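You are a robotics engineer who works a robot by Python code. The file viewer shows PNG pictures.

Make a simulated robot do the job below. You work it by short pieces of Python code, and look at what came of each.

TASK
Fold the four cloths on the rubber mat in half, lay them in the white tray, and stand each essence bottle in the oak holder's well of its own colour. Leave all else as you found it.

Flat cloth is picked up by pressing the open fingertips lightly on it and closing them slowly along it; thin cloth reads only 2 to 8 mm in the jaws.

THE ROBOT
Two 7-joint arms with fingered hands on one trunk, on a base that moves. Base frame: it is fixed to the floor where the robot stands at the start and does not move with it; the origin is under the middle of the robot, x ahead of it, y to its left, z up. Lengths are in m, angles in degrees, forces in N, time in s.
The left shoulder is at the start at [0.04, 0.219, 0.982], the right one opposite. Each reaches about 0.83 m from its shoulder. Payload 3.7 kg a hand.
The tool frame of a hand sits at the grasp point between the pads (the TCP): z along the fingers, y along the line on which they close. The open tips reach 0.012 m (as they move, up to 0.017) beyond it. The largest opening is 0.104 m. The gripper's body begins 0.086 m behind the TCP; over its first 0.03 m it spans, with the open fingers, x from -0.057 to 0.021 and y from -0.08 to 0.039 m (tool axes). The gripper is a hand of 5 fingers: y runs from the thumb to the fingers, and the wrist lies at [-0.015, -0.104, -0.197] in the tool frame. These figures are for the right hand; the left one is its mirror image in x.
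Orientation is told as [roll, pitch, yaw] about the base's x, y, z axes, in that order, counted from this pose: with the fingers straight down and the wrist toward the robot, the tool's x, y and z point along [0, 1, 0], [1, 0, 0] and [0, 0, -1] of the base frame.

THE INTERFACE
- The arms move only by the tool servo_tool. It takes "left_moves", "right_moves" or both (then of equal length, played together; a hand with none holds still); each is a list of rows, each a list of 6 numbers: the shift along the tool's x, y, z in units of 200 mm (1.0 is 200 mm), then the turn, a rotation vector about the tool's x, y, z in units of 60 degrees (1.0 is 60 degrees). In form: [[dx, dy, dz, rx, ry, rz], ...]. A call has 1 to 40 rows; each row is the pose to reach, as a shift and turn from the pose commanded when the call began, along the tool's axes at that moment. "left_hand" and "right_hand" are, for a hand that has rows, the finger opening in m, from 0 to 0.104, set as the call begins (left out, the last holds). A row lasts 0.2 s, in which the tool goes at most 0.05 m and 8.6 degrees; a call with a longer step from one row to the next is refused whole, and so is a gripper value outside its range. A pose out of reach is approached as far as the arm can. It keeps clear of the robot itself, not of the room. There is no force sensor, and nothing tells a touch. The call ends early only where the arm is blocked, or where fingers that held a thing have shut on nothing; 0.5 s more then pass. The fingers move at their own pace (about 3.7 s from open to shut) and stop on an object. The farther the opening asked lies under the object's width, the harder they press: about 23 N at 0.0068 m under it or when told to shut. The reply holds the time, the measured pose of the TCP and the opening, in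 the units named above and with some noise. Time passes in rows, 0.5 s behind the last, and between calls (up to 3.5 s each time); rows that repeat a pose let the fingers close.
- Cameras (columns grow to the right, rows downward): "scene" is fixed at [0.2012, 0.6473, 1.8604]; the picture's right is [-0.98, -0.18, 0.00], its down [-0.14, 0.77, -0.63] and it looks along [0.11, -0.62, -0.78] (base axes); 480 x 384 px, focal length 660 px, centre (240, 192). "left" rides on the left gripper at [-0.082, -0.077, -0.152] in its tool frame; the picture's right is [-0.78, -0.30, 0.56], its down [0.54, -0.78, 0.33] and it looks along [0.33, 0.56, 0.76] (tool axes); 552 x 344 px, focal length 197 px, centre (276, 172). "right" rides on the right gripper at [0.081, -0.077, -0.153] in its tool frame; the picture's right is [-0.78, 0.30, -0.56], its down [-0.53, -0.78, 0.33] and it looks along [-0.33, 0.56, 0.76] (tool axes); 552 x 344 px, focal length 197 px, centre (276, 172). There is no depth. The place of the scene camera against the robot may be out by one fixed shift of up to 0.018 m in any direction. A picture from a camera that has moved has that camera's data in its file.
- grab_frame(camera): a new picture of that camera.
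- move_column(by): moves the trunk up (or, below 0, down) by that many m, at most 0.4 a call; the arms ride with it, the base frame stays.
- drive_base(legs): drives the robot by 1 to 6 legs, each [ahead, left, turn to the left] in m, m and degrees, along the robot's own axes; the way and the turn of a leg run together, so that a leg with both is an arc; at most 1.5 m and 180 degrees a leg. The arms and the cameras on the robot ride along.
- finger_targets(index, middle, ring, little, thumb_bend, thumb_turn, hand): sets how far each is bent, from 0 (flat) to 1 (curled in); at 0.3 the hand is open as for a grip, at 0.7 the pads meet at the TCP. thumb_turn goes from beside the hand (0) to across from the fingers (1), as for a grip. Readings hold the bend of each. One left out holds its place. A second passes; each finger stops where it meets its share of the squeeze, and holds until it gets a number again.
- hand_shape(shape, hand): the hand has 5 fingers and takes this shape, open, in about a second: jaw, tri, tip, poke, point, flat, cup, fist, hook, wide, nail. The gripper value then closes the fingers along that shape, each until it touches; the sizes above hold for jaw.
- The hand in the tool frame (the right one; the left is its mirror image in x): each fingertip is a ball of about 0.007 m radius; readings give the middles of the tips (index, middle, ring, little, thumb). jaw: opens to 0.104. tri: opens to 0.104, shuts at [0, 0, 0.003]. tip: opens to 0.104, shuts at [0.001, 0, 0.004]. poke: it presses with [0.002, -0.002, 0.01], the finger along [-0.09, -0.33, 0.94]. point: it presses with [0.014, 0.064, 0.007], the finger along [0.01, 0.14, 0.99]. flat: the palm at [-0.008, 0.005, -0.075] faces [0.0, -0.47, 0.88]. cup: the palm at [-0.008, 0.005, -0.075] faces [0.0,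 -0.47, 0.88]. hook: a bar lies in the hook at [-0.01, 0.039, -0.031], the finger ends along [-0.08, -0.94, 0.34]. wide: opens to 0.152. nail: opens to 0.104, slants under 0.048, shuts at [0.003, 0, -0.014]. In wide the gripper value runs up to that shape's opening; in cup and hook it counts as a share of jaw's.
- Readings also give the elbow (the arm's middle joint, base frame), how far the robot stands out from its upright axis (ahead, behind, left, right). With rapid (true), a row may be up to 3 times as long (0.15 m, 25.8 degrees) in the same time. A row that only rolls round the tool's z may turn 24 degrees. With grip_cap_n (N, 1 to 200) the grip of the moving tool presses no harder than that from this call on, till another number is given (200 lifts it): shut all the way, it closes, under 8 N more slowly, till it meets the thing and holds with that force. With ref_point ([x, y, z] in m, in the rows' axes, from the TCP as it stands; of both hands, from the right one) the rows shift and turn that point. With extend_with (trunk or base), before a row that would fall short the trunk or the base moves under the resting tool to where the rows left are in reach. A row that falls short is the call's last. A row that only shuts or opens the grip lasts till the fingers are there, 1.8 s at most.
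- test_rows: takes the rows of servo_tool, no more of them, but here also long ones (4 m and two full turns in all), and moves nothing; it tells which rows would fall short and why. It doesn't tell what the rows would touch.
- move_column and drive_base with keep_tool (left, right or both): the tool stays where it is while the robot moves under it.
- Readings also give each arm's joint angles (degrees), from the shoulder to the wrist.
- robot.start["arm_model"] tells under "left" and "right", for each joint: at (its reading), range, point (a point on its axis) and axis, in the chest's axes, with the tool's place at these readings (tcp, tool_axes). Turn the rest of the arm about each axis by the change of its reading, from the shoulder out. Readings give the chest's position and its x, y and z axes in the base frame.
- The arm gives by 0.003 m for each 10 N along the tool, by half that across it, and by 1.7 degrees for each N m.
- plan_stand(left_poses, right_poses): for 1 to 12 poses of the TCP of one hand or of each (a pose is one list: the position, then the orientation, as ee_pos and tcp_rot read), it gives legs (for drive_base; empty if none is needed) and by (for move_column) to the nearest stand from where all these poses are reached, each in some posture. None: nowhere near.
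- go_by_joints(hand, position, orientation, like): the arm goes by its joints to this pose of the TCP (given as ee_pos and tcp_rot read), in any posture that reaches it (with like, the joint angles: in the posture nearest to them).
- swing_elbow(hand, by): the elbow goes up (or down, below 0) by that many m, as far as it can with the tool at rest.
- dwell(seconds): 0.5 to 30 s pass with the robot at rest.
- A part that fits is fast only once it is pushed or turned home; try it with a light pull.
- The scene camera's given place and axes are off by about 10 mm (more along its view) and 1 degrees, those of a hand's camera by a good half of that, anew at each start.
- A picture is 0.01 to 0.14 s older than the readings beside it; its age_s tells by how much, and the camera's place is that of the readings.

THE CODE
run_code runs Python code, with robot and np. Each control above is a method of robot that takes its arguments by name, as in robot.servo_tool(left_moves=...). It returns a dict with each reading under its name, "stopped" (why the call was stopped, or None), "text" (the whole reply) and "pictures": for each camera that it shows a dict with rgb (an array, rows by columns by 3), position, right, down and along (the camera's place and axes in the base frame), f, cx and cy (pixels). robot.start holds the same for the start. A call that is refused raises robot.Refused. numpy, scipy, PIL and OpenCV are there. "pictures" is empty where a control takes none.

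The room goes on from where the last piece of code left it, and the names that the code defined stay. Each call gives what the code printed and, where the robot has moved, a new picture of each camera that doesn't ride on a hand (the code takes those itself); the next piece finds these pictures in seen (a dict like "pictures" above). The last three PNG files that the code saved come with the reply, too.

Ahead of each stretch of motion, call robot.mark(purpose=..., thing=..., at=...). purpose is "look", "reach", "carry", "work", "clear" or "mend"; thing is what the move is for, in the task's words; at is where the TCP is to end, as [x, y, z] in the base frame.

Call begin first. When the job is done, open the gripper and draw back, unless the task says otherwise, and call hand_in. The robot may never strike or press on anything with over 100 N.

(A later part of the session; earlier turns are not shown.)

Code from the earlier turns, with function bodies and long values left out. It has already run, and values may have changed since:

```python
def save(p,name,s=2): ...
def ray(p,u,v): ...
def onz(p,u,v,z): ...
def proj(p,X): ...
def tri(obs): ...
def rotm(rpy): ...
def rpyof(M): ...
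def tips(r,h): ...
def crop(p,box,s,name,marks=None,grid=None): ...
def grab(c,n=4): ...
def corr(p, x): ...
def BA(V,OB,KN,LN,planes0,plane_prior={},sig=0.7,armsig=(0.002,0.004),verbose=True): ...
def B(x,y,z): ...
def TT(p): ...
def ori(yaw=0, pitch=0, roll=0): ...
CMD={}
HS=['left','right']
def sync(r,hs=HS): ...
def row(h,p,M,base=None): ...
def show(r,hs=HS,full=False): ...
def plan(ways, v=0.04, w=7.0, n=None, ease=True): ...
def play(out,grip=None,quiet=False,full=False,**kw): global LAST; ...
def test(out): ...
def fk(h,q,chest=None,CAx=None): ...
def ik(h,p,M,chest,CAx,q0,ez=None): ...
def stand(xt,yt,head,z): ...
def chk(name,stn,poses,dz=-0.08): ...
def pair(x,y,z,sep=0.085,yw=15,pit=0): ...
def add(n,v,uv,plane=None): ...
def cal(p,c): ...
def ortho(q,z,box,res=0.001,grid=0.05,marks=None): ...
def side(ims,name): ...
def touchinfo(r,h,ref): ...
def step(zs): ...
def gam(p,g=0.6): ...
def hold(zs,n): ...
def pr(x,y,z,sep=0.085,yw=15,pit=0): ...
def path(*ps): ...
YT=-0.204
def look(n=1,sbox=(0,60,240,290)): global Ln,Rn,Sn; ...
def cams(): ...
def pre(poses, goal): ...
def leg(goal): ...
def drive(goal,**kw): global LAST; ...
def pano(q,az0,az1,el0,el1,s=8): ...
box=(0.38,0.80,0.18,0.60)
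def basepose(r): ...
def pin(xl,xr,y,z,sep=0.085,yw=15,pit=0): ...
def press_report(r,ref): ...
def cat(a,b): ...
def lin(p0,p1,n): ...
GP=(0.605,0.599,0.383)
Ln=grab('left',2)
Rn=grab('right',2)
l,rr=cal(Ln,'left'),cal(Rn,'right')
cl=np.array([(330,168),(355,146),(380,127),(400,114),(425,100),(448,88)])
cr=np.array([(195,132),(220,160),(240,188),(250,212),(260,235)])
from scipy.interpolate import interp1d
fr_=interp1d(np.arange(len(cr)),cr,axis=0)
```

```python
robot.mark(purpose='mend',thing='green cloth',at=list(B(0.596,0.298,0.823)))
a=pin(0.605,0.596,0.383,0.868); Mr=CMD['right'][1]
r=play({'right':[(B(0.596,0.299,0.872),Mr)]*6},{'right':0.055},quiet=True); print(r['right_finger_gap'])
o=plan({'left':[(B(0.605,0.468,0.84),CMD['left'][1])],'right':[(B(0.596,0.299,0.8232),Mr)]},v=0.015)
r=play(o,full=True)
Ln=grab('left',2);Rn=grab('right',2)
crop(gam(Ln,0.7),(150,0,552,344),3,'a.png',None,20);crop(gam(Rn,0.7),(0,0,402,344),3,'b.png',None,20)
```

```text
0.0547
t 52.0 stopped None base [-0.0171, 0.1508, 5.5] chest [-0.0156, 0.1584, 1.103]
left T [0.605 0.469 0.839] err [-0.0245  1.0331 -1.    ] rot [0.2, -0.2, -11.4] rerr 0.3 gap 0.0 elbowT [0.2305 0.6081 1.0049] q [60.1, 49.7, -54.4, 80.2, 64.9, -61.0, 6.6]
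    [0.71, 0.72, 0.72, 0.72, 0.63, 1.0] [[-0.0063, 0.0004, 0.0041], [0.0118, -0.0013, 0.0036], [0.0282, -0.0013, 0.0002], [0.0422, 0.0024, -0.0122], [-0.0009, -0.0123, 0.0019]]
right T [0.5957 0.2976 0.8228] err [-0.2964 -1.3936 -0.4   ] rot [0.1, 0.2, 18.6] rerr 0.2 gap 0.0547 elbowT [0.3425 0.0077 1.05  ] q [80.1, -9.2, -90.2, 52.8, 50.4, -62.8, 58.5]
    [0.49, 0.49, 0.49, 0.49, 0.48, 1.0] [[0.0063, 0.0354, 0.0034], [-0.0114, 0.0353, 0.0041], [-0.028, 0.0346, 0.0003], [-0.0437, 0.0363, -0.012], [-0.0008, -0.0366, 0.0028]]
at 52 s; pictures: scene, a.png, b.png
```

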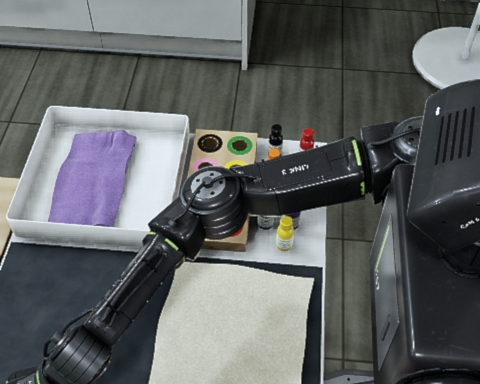

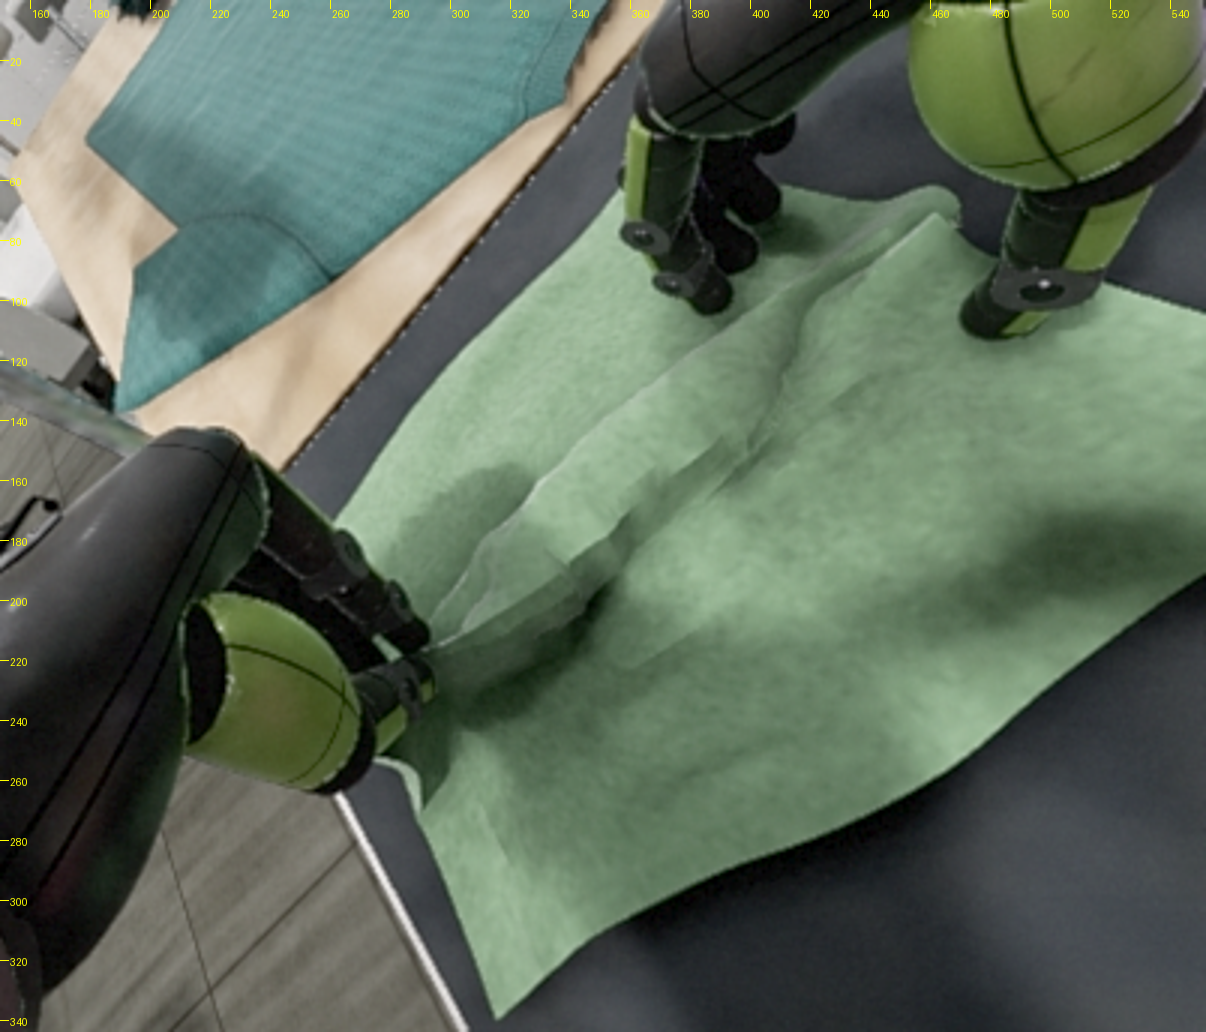

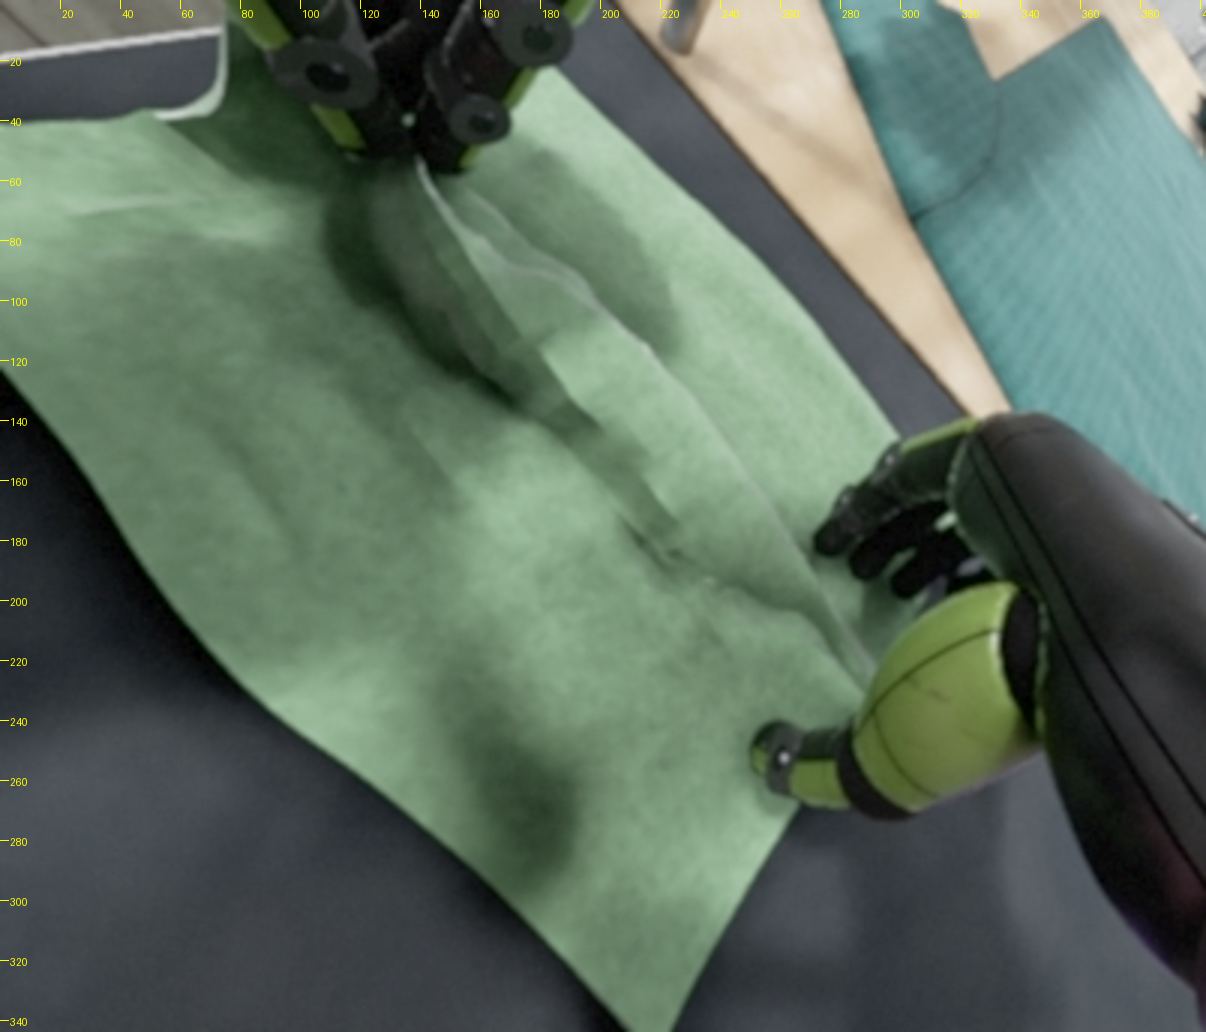

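```python
r=play(hold({'right':0.8217},12),{'right':0.0},full=True)
Ln=grab('left',2);Rn=grab('right',2)
crop(gam(Ln,0.7),(150,0,552,344),3,'a.png',None,20);crop(gam(Rn,0.7),(0,0,402,344),3,'b.png',None,20)
side([ortho(cal(Ln,'left'),0.8055,box,0.0007,0.02),ortho(cal(Rn,'right'),0.8085,box,0.0007,0.02)],'c.png')
```

```text
t 54.9 stopped None base [-0.0171, 0.1508, 5.5] chest [-0.0161, 0.1581, 1.1029]
right T [0.5962 0.2978 0.8231] err [ 0.221  -1.2443  1.4   ] rot [0.1, 0.0, 18.6] rerr 0.1 gap 0.0 elbowT [0.3426 0.009  1.05  ] q [80.0, -9.3, -90.1, 52.5, 50.4, -62.6, 58.3]
    [0.67, 0.69, 0.72, 0.72, 0.69, 1.0] [[0.0075, 0.0057, 0.0053], [-0.0116, 0.0081, 0.005], [-0.028, -0.0001, 0.0005], [-0.0423, 0.0017, -0.0117], [0.0006, -0.0124, 0.0039]]
at 55 s; pictures: scene, a.png, b.png, c.png
```

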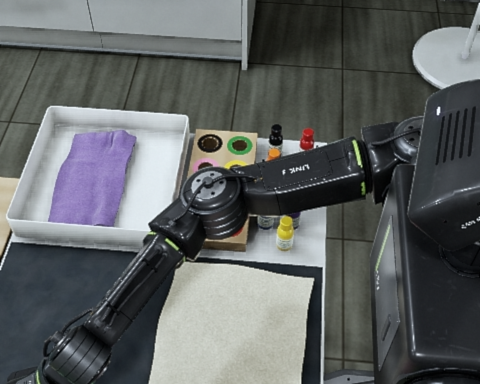

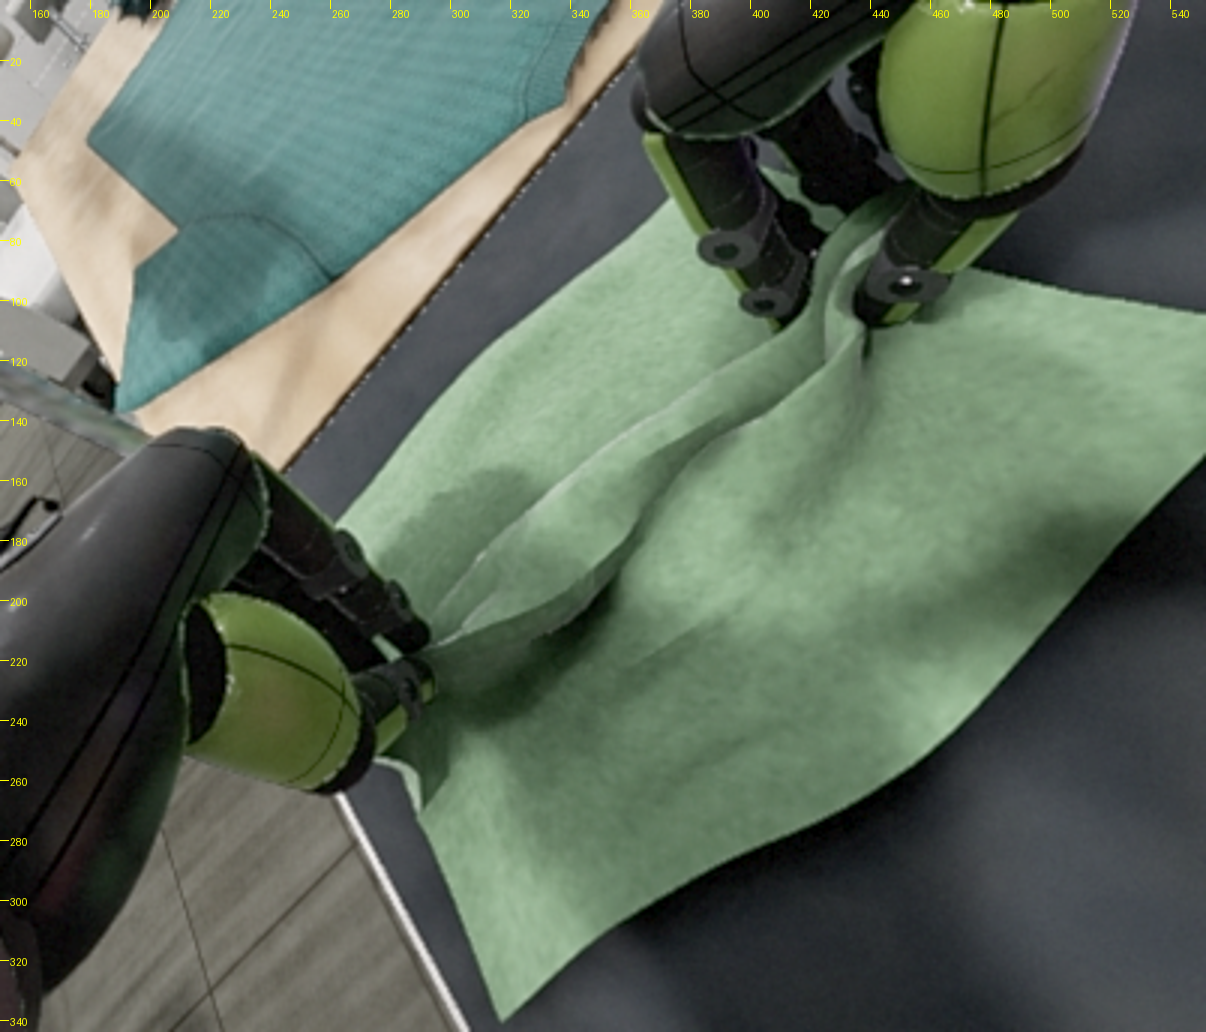

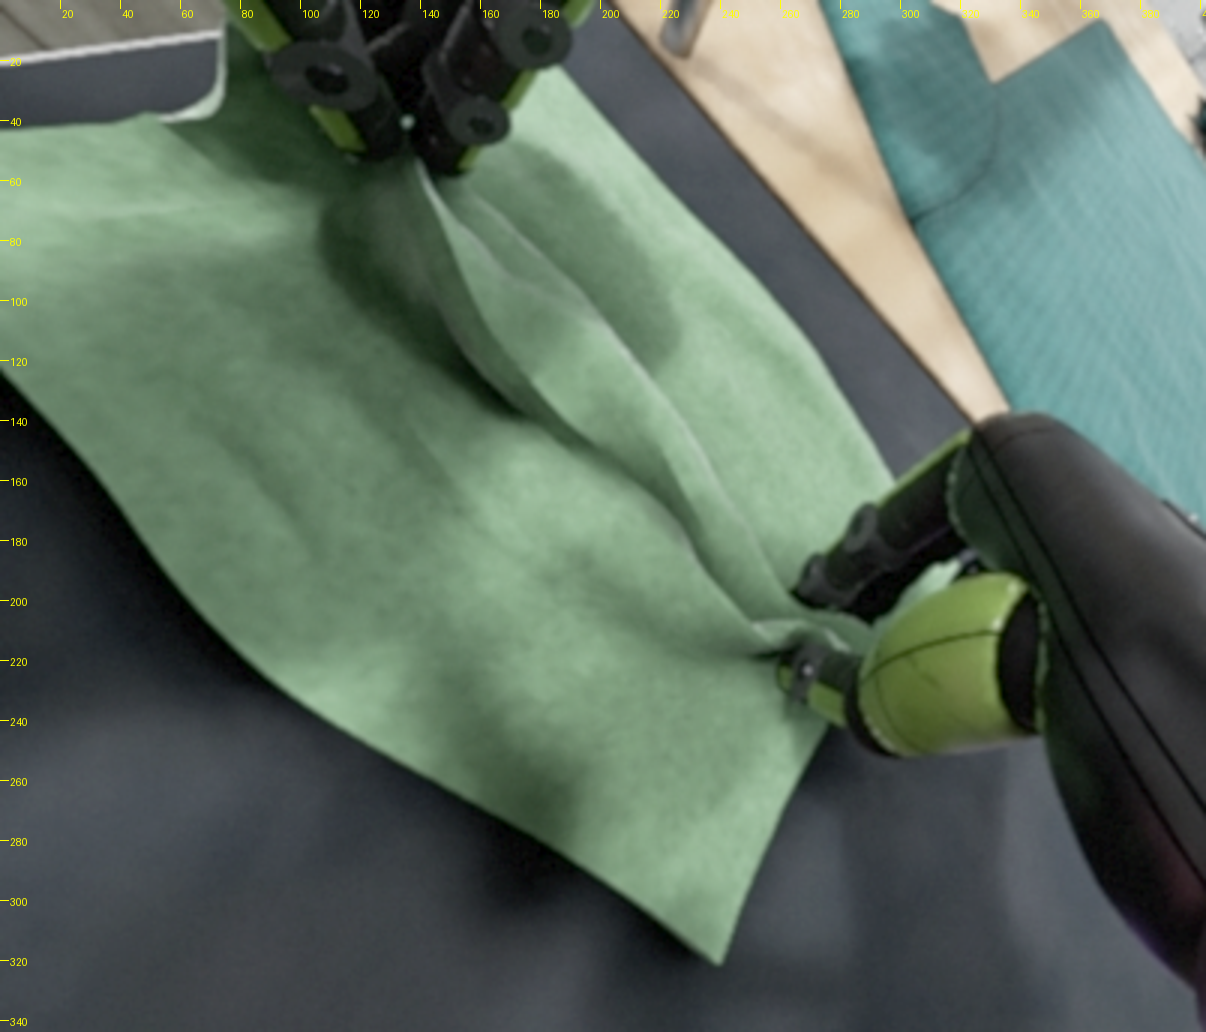

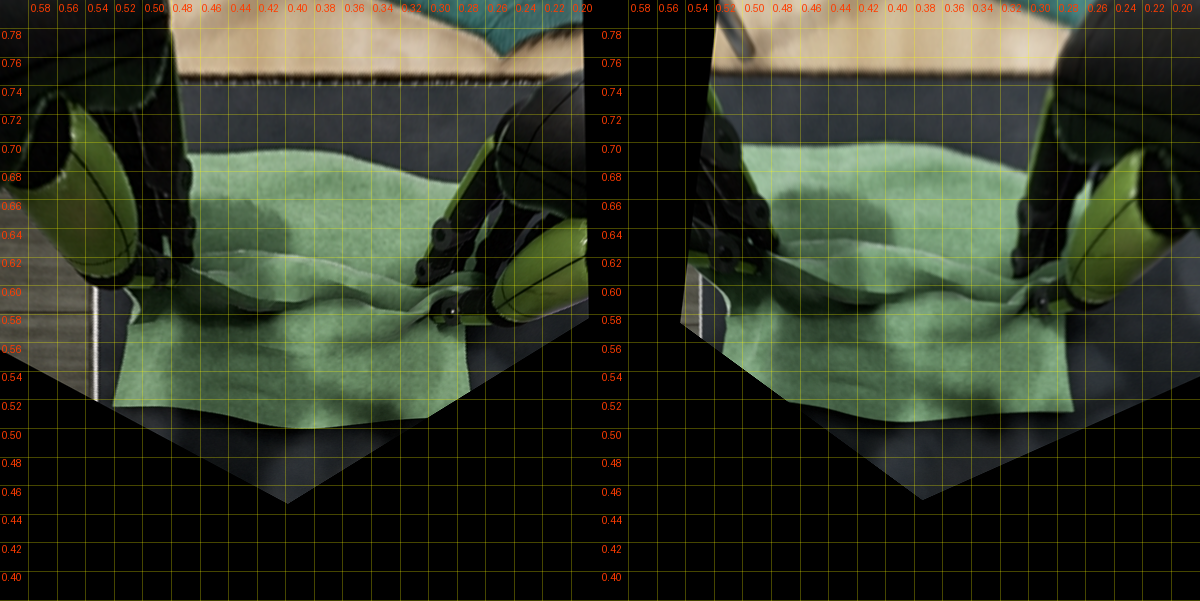

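```python
robot.mark(purpose='work',thing='green cloth',at=list(B(0.6,0.383,0.995)))
a=pin(0.605,0.596,0.383,0.995); a['left']=(a['left'][0]+np.array([0,0,0.008]),a['left'][1]); a['right']=(a['right'][0]-np.array([0,0,0.008]),a['right'][1])
a={h:(a[h][0],CMD[h][1]) for h in HS}
r=play(plan(path(a),v=0.022),full=True)
Ln=grab('left',1);Rn=grab('right',1)
crop(gam(Ln,0.8),(150,0,552,344),3,'a.png',None,20);crop(gam(Rn,0.8),(0,0,402,344),3,'b.png',None,20)
```

```text
t 57.3 stopped None base [-0.0171, 0.1508, 5.5] chest [-0.0155, 0.1584, 1.1023]
left T [0.6049 0.4685 0.9984] err [-0.0742  0.5356 -0.6   ] rot [0.2, -0.2, -11.4] rerr 0.3 gap 0.0 elbowT [0.2581 0.6022 1.0701] q [78.4, 48.2, -51.7, 78.9, 70.5, -80.0, 6.6]
    [0.71, 0.72, 0.72, 0.72, 0.63, 1.0] [[-0.0063, 0.0004, 0.0041], [0.0118, -0.0013, 0.0036], [0.0282, -0.0013, 0.0002], [0.0422, 0.0024, -0.0122], [-0.0009, -0.0123, 0.0019]]
right T [0.5963 0.2972 0.9895] err [ 0.2708 -0.7517 -1.    ] rot [0.0, 0.2, 18.6] rerr 0.2 gap 0.0 elbowT [0.3447 0.0089 1.146 ] q [97.6, -9.3, -83.9, 52.7, 64.6, -74.4, 51.7]
    [0.67, 0.69, 0.72, 0.72, 0.69, 1.0] [[0.0075, 0.0057, 0.0053], [-0.0116, 0.0081, 0.005], [-0.028, -0.0001, 0.0005], [-0.0423, 0.0017, -0.0117], [0.0007, -0.0107, 0.0041]]
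at 58 s; pictures: scene, a.png, b.png
```

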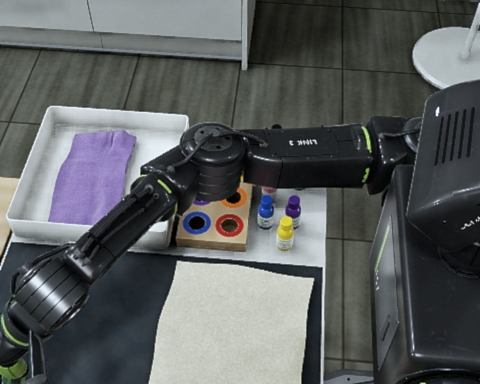

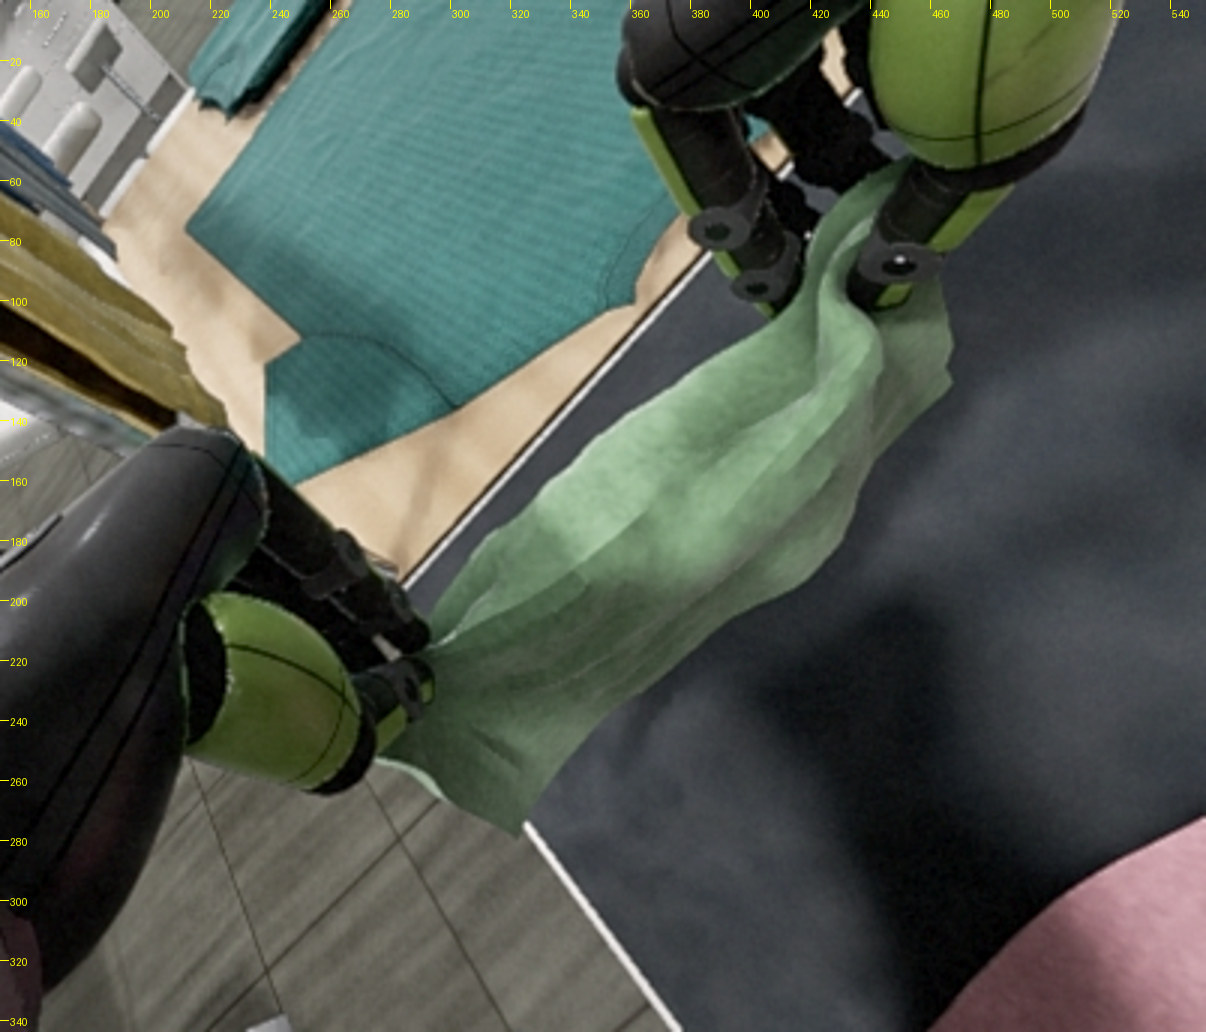

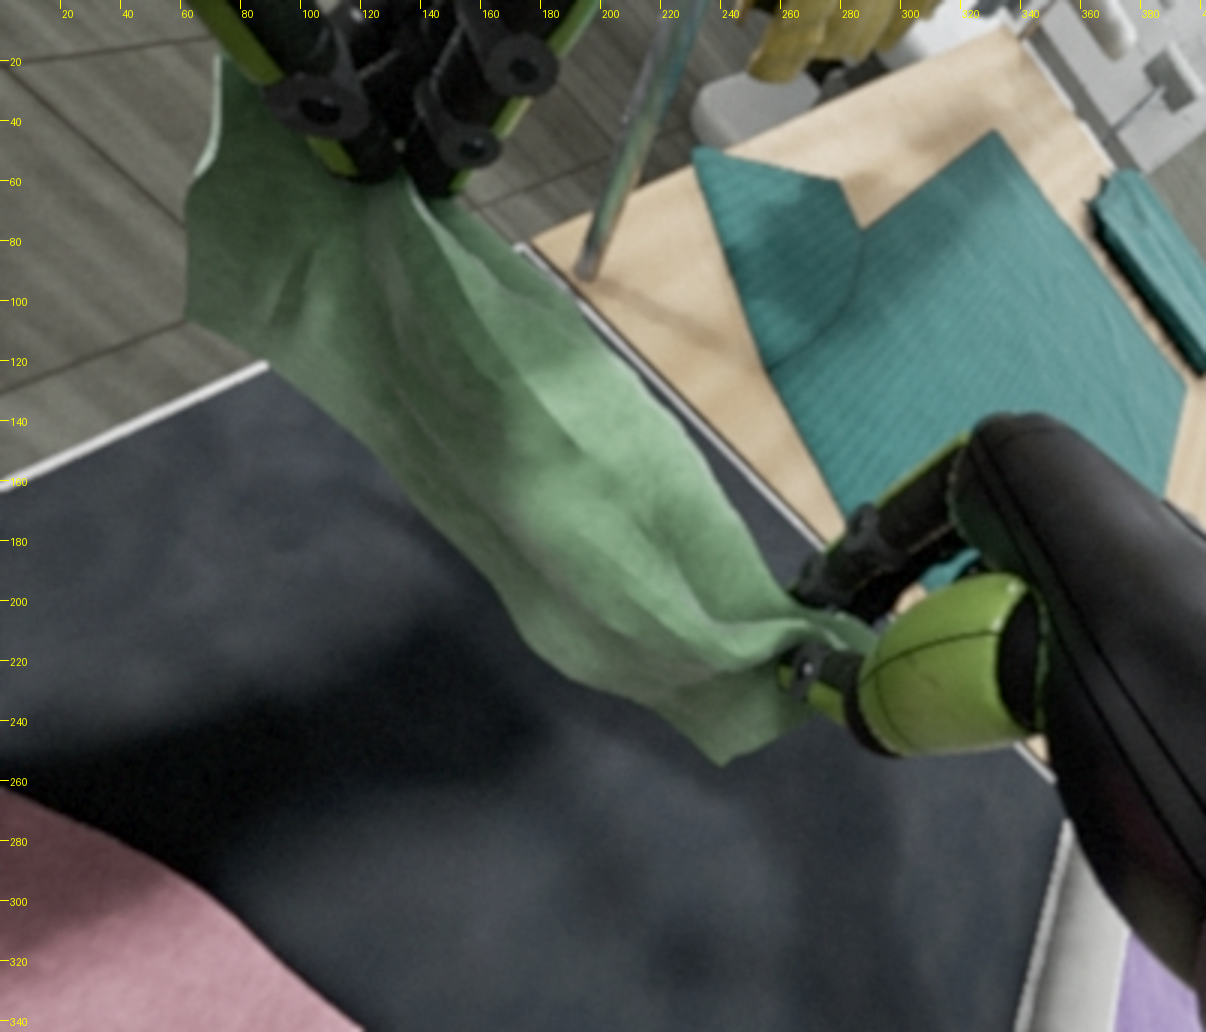

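```python
l,rr=cal(Ln,'left'),cal(Rn,'right')
for n,o in {'nl':[(l,323,279),(rr,61,106)],'nr':[(l,467,127),(rr,240,255)],'m':[(l,420,192),(rr,178,218)]}.items():
    p,e=tri(o); print(n,TT(p),e)
def prg(x,y,z,pit=0,dx=0.0,dz=0.008):
    a=pr(x,y,z,pit=pit); return {'left':(a['left'][0]+B(dx,0,dz),a['left'][1]),'right':(a['right'][0]-B(dx,0,dz),a['right'][1])}
H=(0.0,0.0,0.0)
robot.mark(purpose='carry',thing='green cloth',at=list(B(0.61,YT,0.84)))
end=pre(prg(0.675,YT,1.005,pit=20),H); print({h:TT(end[h][0]) for h in HS})
o=plan(path(end),v=0.033); t=test(o)
if 'every row' in t['text']:
    r=play(o); r=drive(H); print(r['left_bend'],r['right_bend'])
    look()
```

```text
nl [0.5591 0.5014 0.9149] [0.003, 0.003]
nr [0.5717 0.2643 0.8869] [0.0007, 0.0007]
m [0.5567 0.3542 0.8923] [0.0001, 0.0001]
{'left': array([0.6809, 0.1086, 1.009 ]), 'right': array([ 0.6979, -0.0605,  1.0005])}
every row is in reach
left fingertips at the last pose, as now bent (base frame): [[0.669, 0.17, 1.004], [0.668, 0.188, 1.005], [0.667, 0.204, 1.01], [0.667, 0.217, 1.024], [0.655, 0.176, 1.002]]
right fingertips at the last pose, as now bent (base frame): [[0.704, 0.018, 0.996], [0.714, 0.002, 0.999], [0.713, -0.017, 1.002], [0.717, -0.031, 1.016], [0.693, 0.003, 0.992]]
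t 61.6 stopped None base [-0.0171, 0.1508, 5.5] chest [-0.0148, 0.1546, 1.1041]
left T [0.681  0.1081 1.0072] err [ 0.1523 -0.4978 -1.8   ] rot [5.4, -19.4, -4.4] rerr 0.1 gap 0.0 elbowT [0.353  0.3647 1.0781] q [83.7, 1.3, -66.6, 64.1, 28.3, -72.4, 47.8]
right T [ 0.6977 -0.062   1.    ] err [-0.245  -1.4571 -0.5   ] rot [-5.3, -19.5, 27.3] rerr 0.2 gap 0.0 elbowT [ 0.2867 -0.2589  1.107 ] q [89.6, 41.9, -79.8, 75.2, 67.5, -45.6, 17.2]
leg [ 0.01  -0.155 -5.768] base T [ 0.     -0.0019  0.    ]
t 63.8 stopped None base [0.0019, -0.0017, -0.1] chest [0.0032, -0.0019, 1.1043]
left T [ 0.6748 -0.1177  1.0079] err [-0.026   0.5492 -1.1   ] rot [5.5, -19.4, -10.2] rerr 0.2 gap 0.0 elbowT [0.3749 0.1716 1.078 ] q [83.7, 1.4, -66.6, 64.2, 28.4, -72.5, 47.7]
right T [ 0.6743 -0.2894  0.9995] err [-0.2753 -1.1449 -1.    ] rot [-5.4, -19.3, 21.5] rerr 0.0 gap 0.0 elbowT [ 0.2453 -0.4424  1.1071] q [89.6, 41.7, -79.8, 75.0, 67.5, -45.7, 17.1]
[0.71, 0.72, 0.72, 0.72, 0.64, 1.0] [0.66, 0.68, 0.72, 0.72, 0.69, 1.0]
at 64 s; pictures: scene, a.png, b.png, c.png
```

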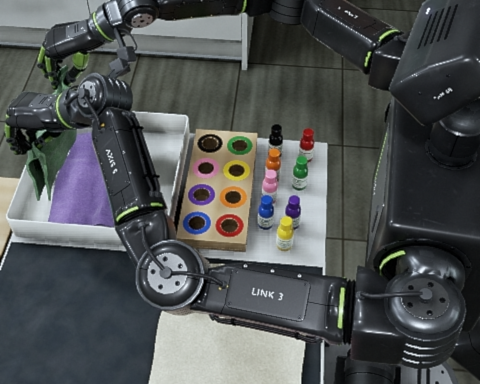

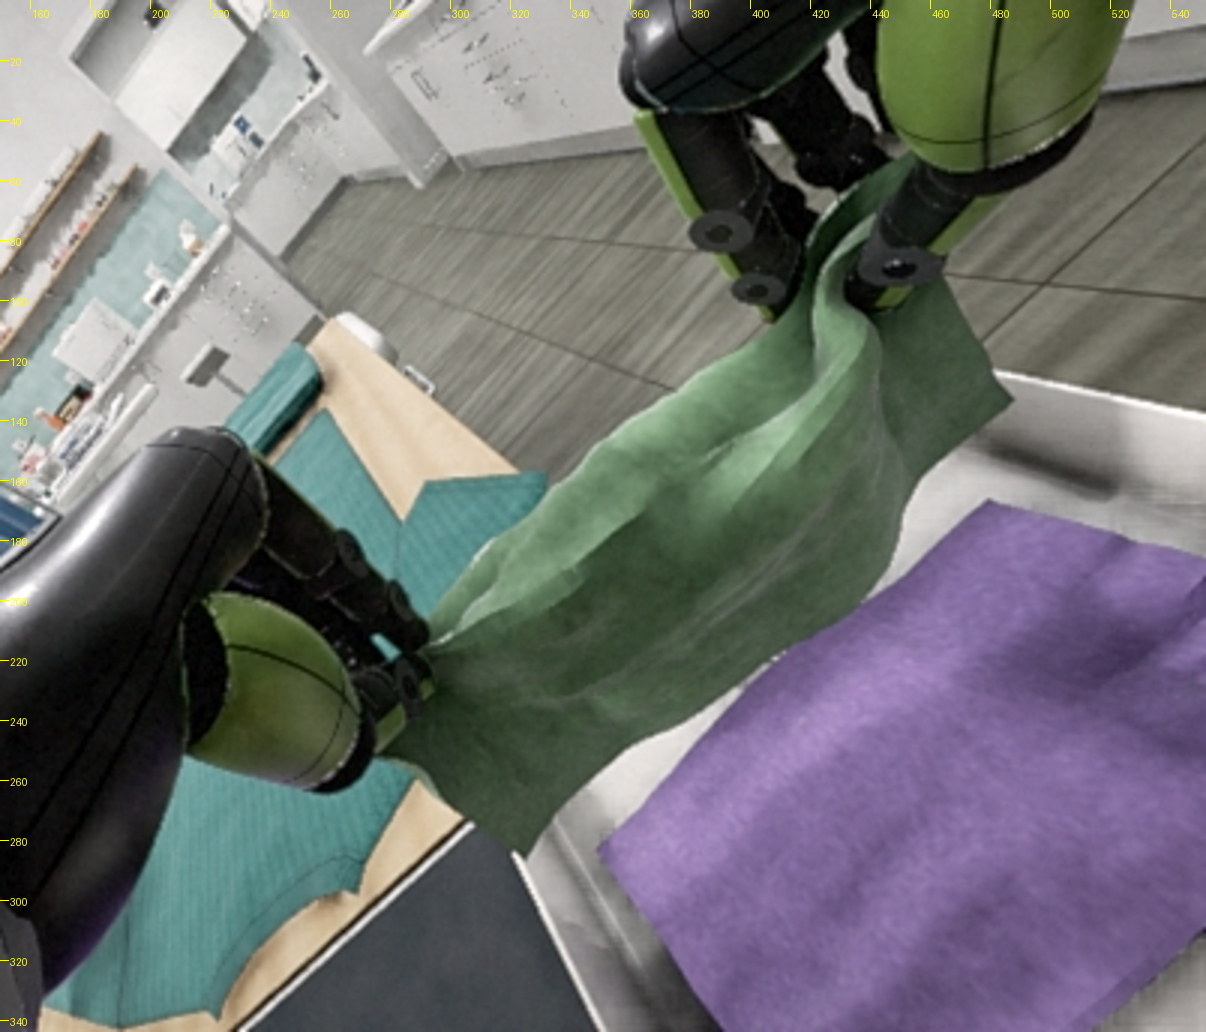

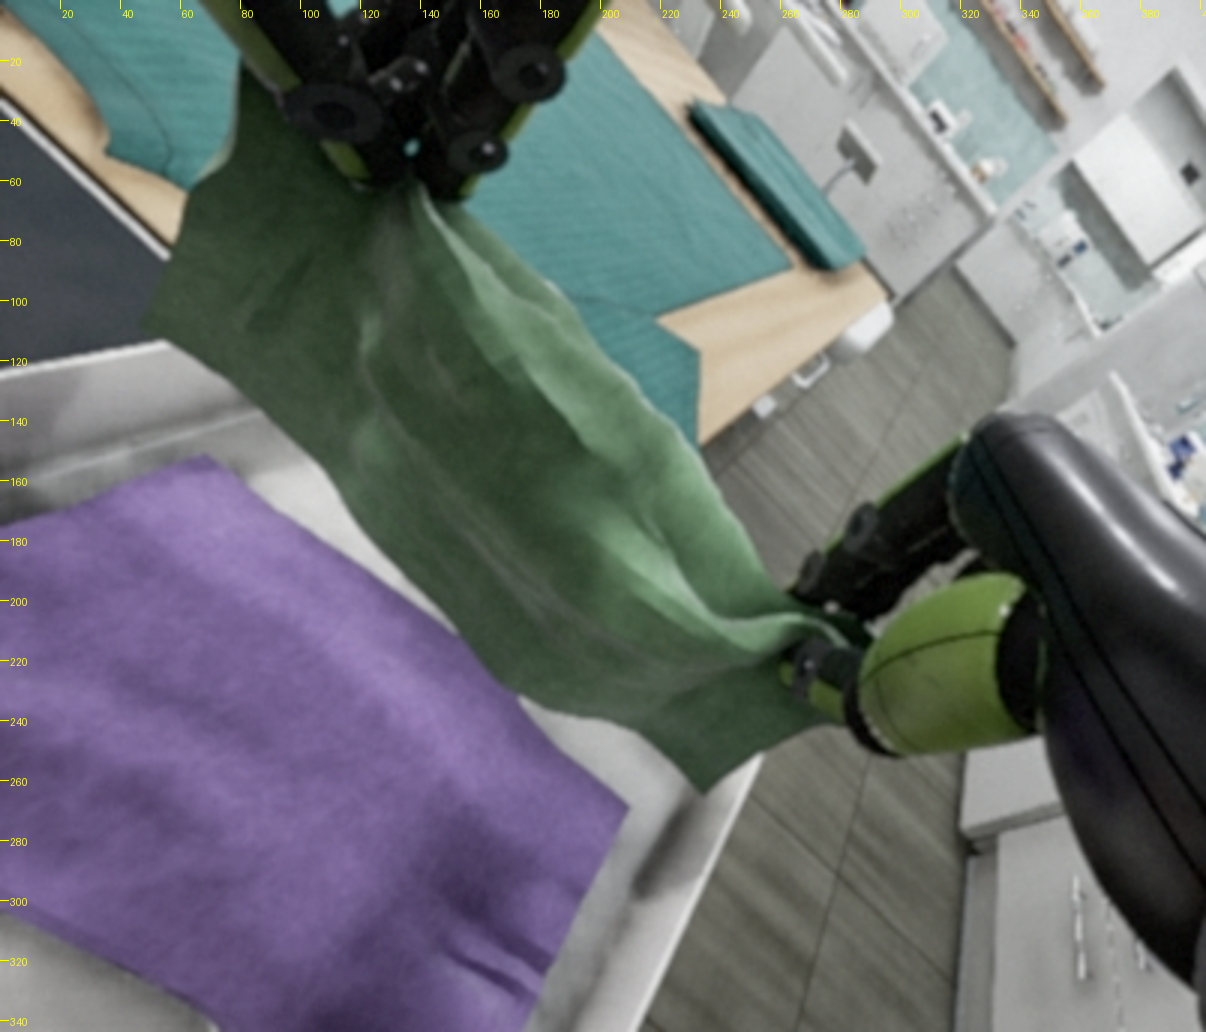

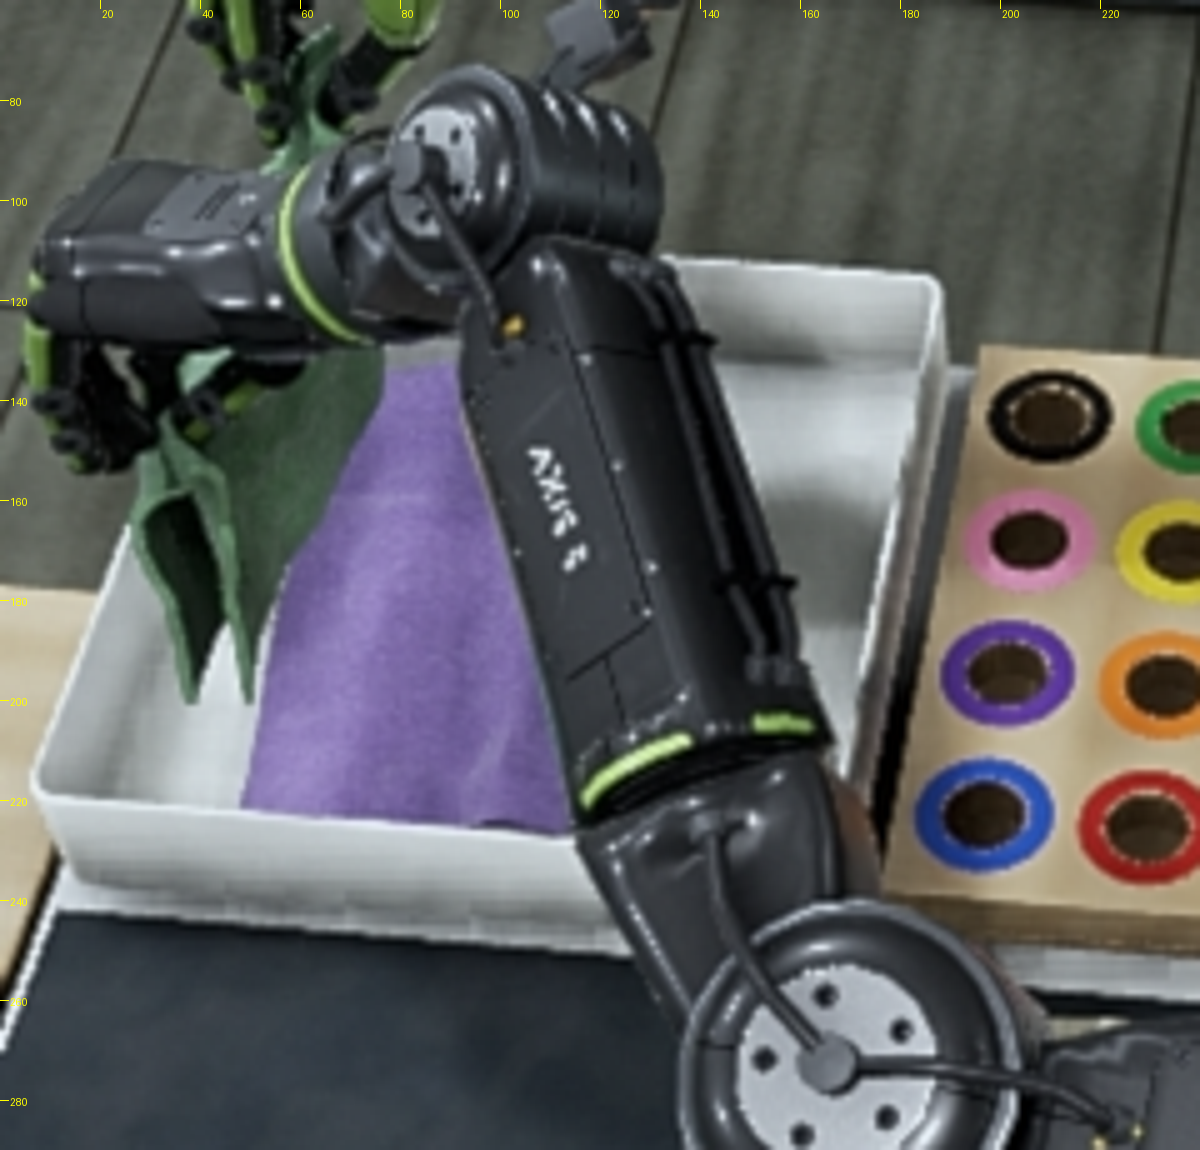

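```python
l,rr,s_=cams()
for n,o in {'nl':[(l,326,286),(rr,46,110),(s_,49.7,200.5)],'nr':[(l,488,133),(rr,235,265)],'m':[(l,440,198),(rr,173,232)]}.items():
    p,e=tri(o); print(n,TT(p),e)
print(TT(onz(s_,38,200.5,0.915)))
```

```text
nl [ 0.658  -0.077   0.8981] [0.0023, 0.0012, 0.0014]
nr [ 0.6675 -0.3198  0.8988] [0.002, 0.002]
m [ 0.6548 -0.2402  0.8877] [0.0017, 0.0017]
[ 0.673  -0.0631  0.915 ]
at 64 s; pictures: none, as the robot has not moved
```

```python
Y2=-0.207
robot.mark(purpose='carry',thing='green cloth',at=list(B(0.598,Y2,0.843)))
o=plan(path(prg(0.712,Y2,0.965,24),prg(0.722,Y2,0.922,25),prg(0.693,Y2,0.905,25,0,0.006),prg(0.658,Y2,0.884,25,-0.002,0.004),prg(0.624,Y2,0.86,25,-0.003,0.002),prg(0.598,Y2,0.843,25,-0.004,0.0)),v=0.019)
t=test(o)
if 'every row' in t['text']:
    r=play(o,full=True); look()
```

```text
every row is in reach
left fingertips at the last pose, as now bent (base frame): [[0.605, -0.067, 0.834], [0.606, -0.048, 0.835], [0.606, -0.034, 0.841], [0.606, -0.021, 0.854], [0.593, -0.06, 0.831]]
right fingertips at the last pose, as now bent (base frame): [[0.634, -0.222, 0.843], [0.641, -0.24, 0.845], [0.637, -0.258, 0.849], [0.639, -0.272, 0.862], [0.621, -0.234, 0.838]]
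t 67.7 stopped None base [0.0019, -0.0016, -0.1] chest [0.002, -0.0016, 1.1051]
left T [ 0.5936 -0.1215  0.8375] err [-0.4279  0.546  -1.5   ] rot [6.8, -24.1, -10.9] rerr 0.2 gap 0.0 elbowT [0.3585 0.2086 0.9939] q [69.2, 8.0, -86.9, 84.0, 8.8, -72.5, 75.6]
    [0.71, 0.72, 0.72, 0.72, 0.64, 1.0] [[-0.0063, 0.0004, 0.0041], [0.0131, -0.0009, 0.004], [0.0282, -0.0013, 0.0002], [0.0422, 0.0024, -0.0122], [-0.0008, -0.0112, 0.0007]]
right T [ 0.6019 -0.2926  0.8458] err [-0.0877 -0.6287 -0.7   ] rot [-6.9, -24.3, 22.2] rerr 0.2 gap 0.0 elbowT [ 0.1771 -0.4821  1.0171] q [63.0, 53.2, -74.6, 94.9, 31.3, -32.7, 42.2]
    [0.66, 0.68, 0.72, 0.72, 0.69, 1.0] [[0.0078, 0.0074, 0.0045], [-0.0115, 0.0074, 0.0043], [-0.028, -0.0001, 0.0005], [-0.0423, 0.0017, -0.0117], [0.0009, -0.0104, 0.003]]
at 68 s; pictures: scene, a.png, b.png, c.png
```

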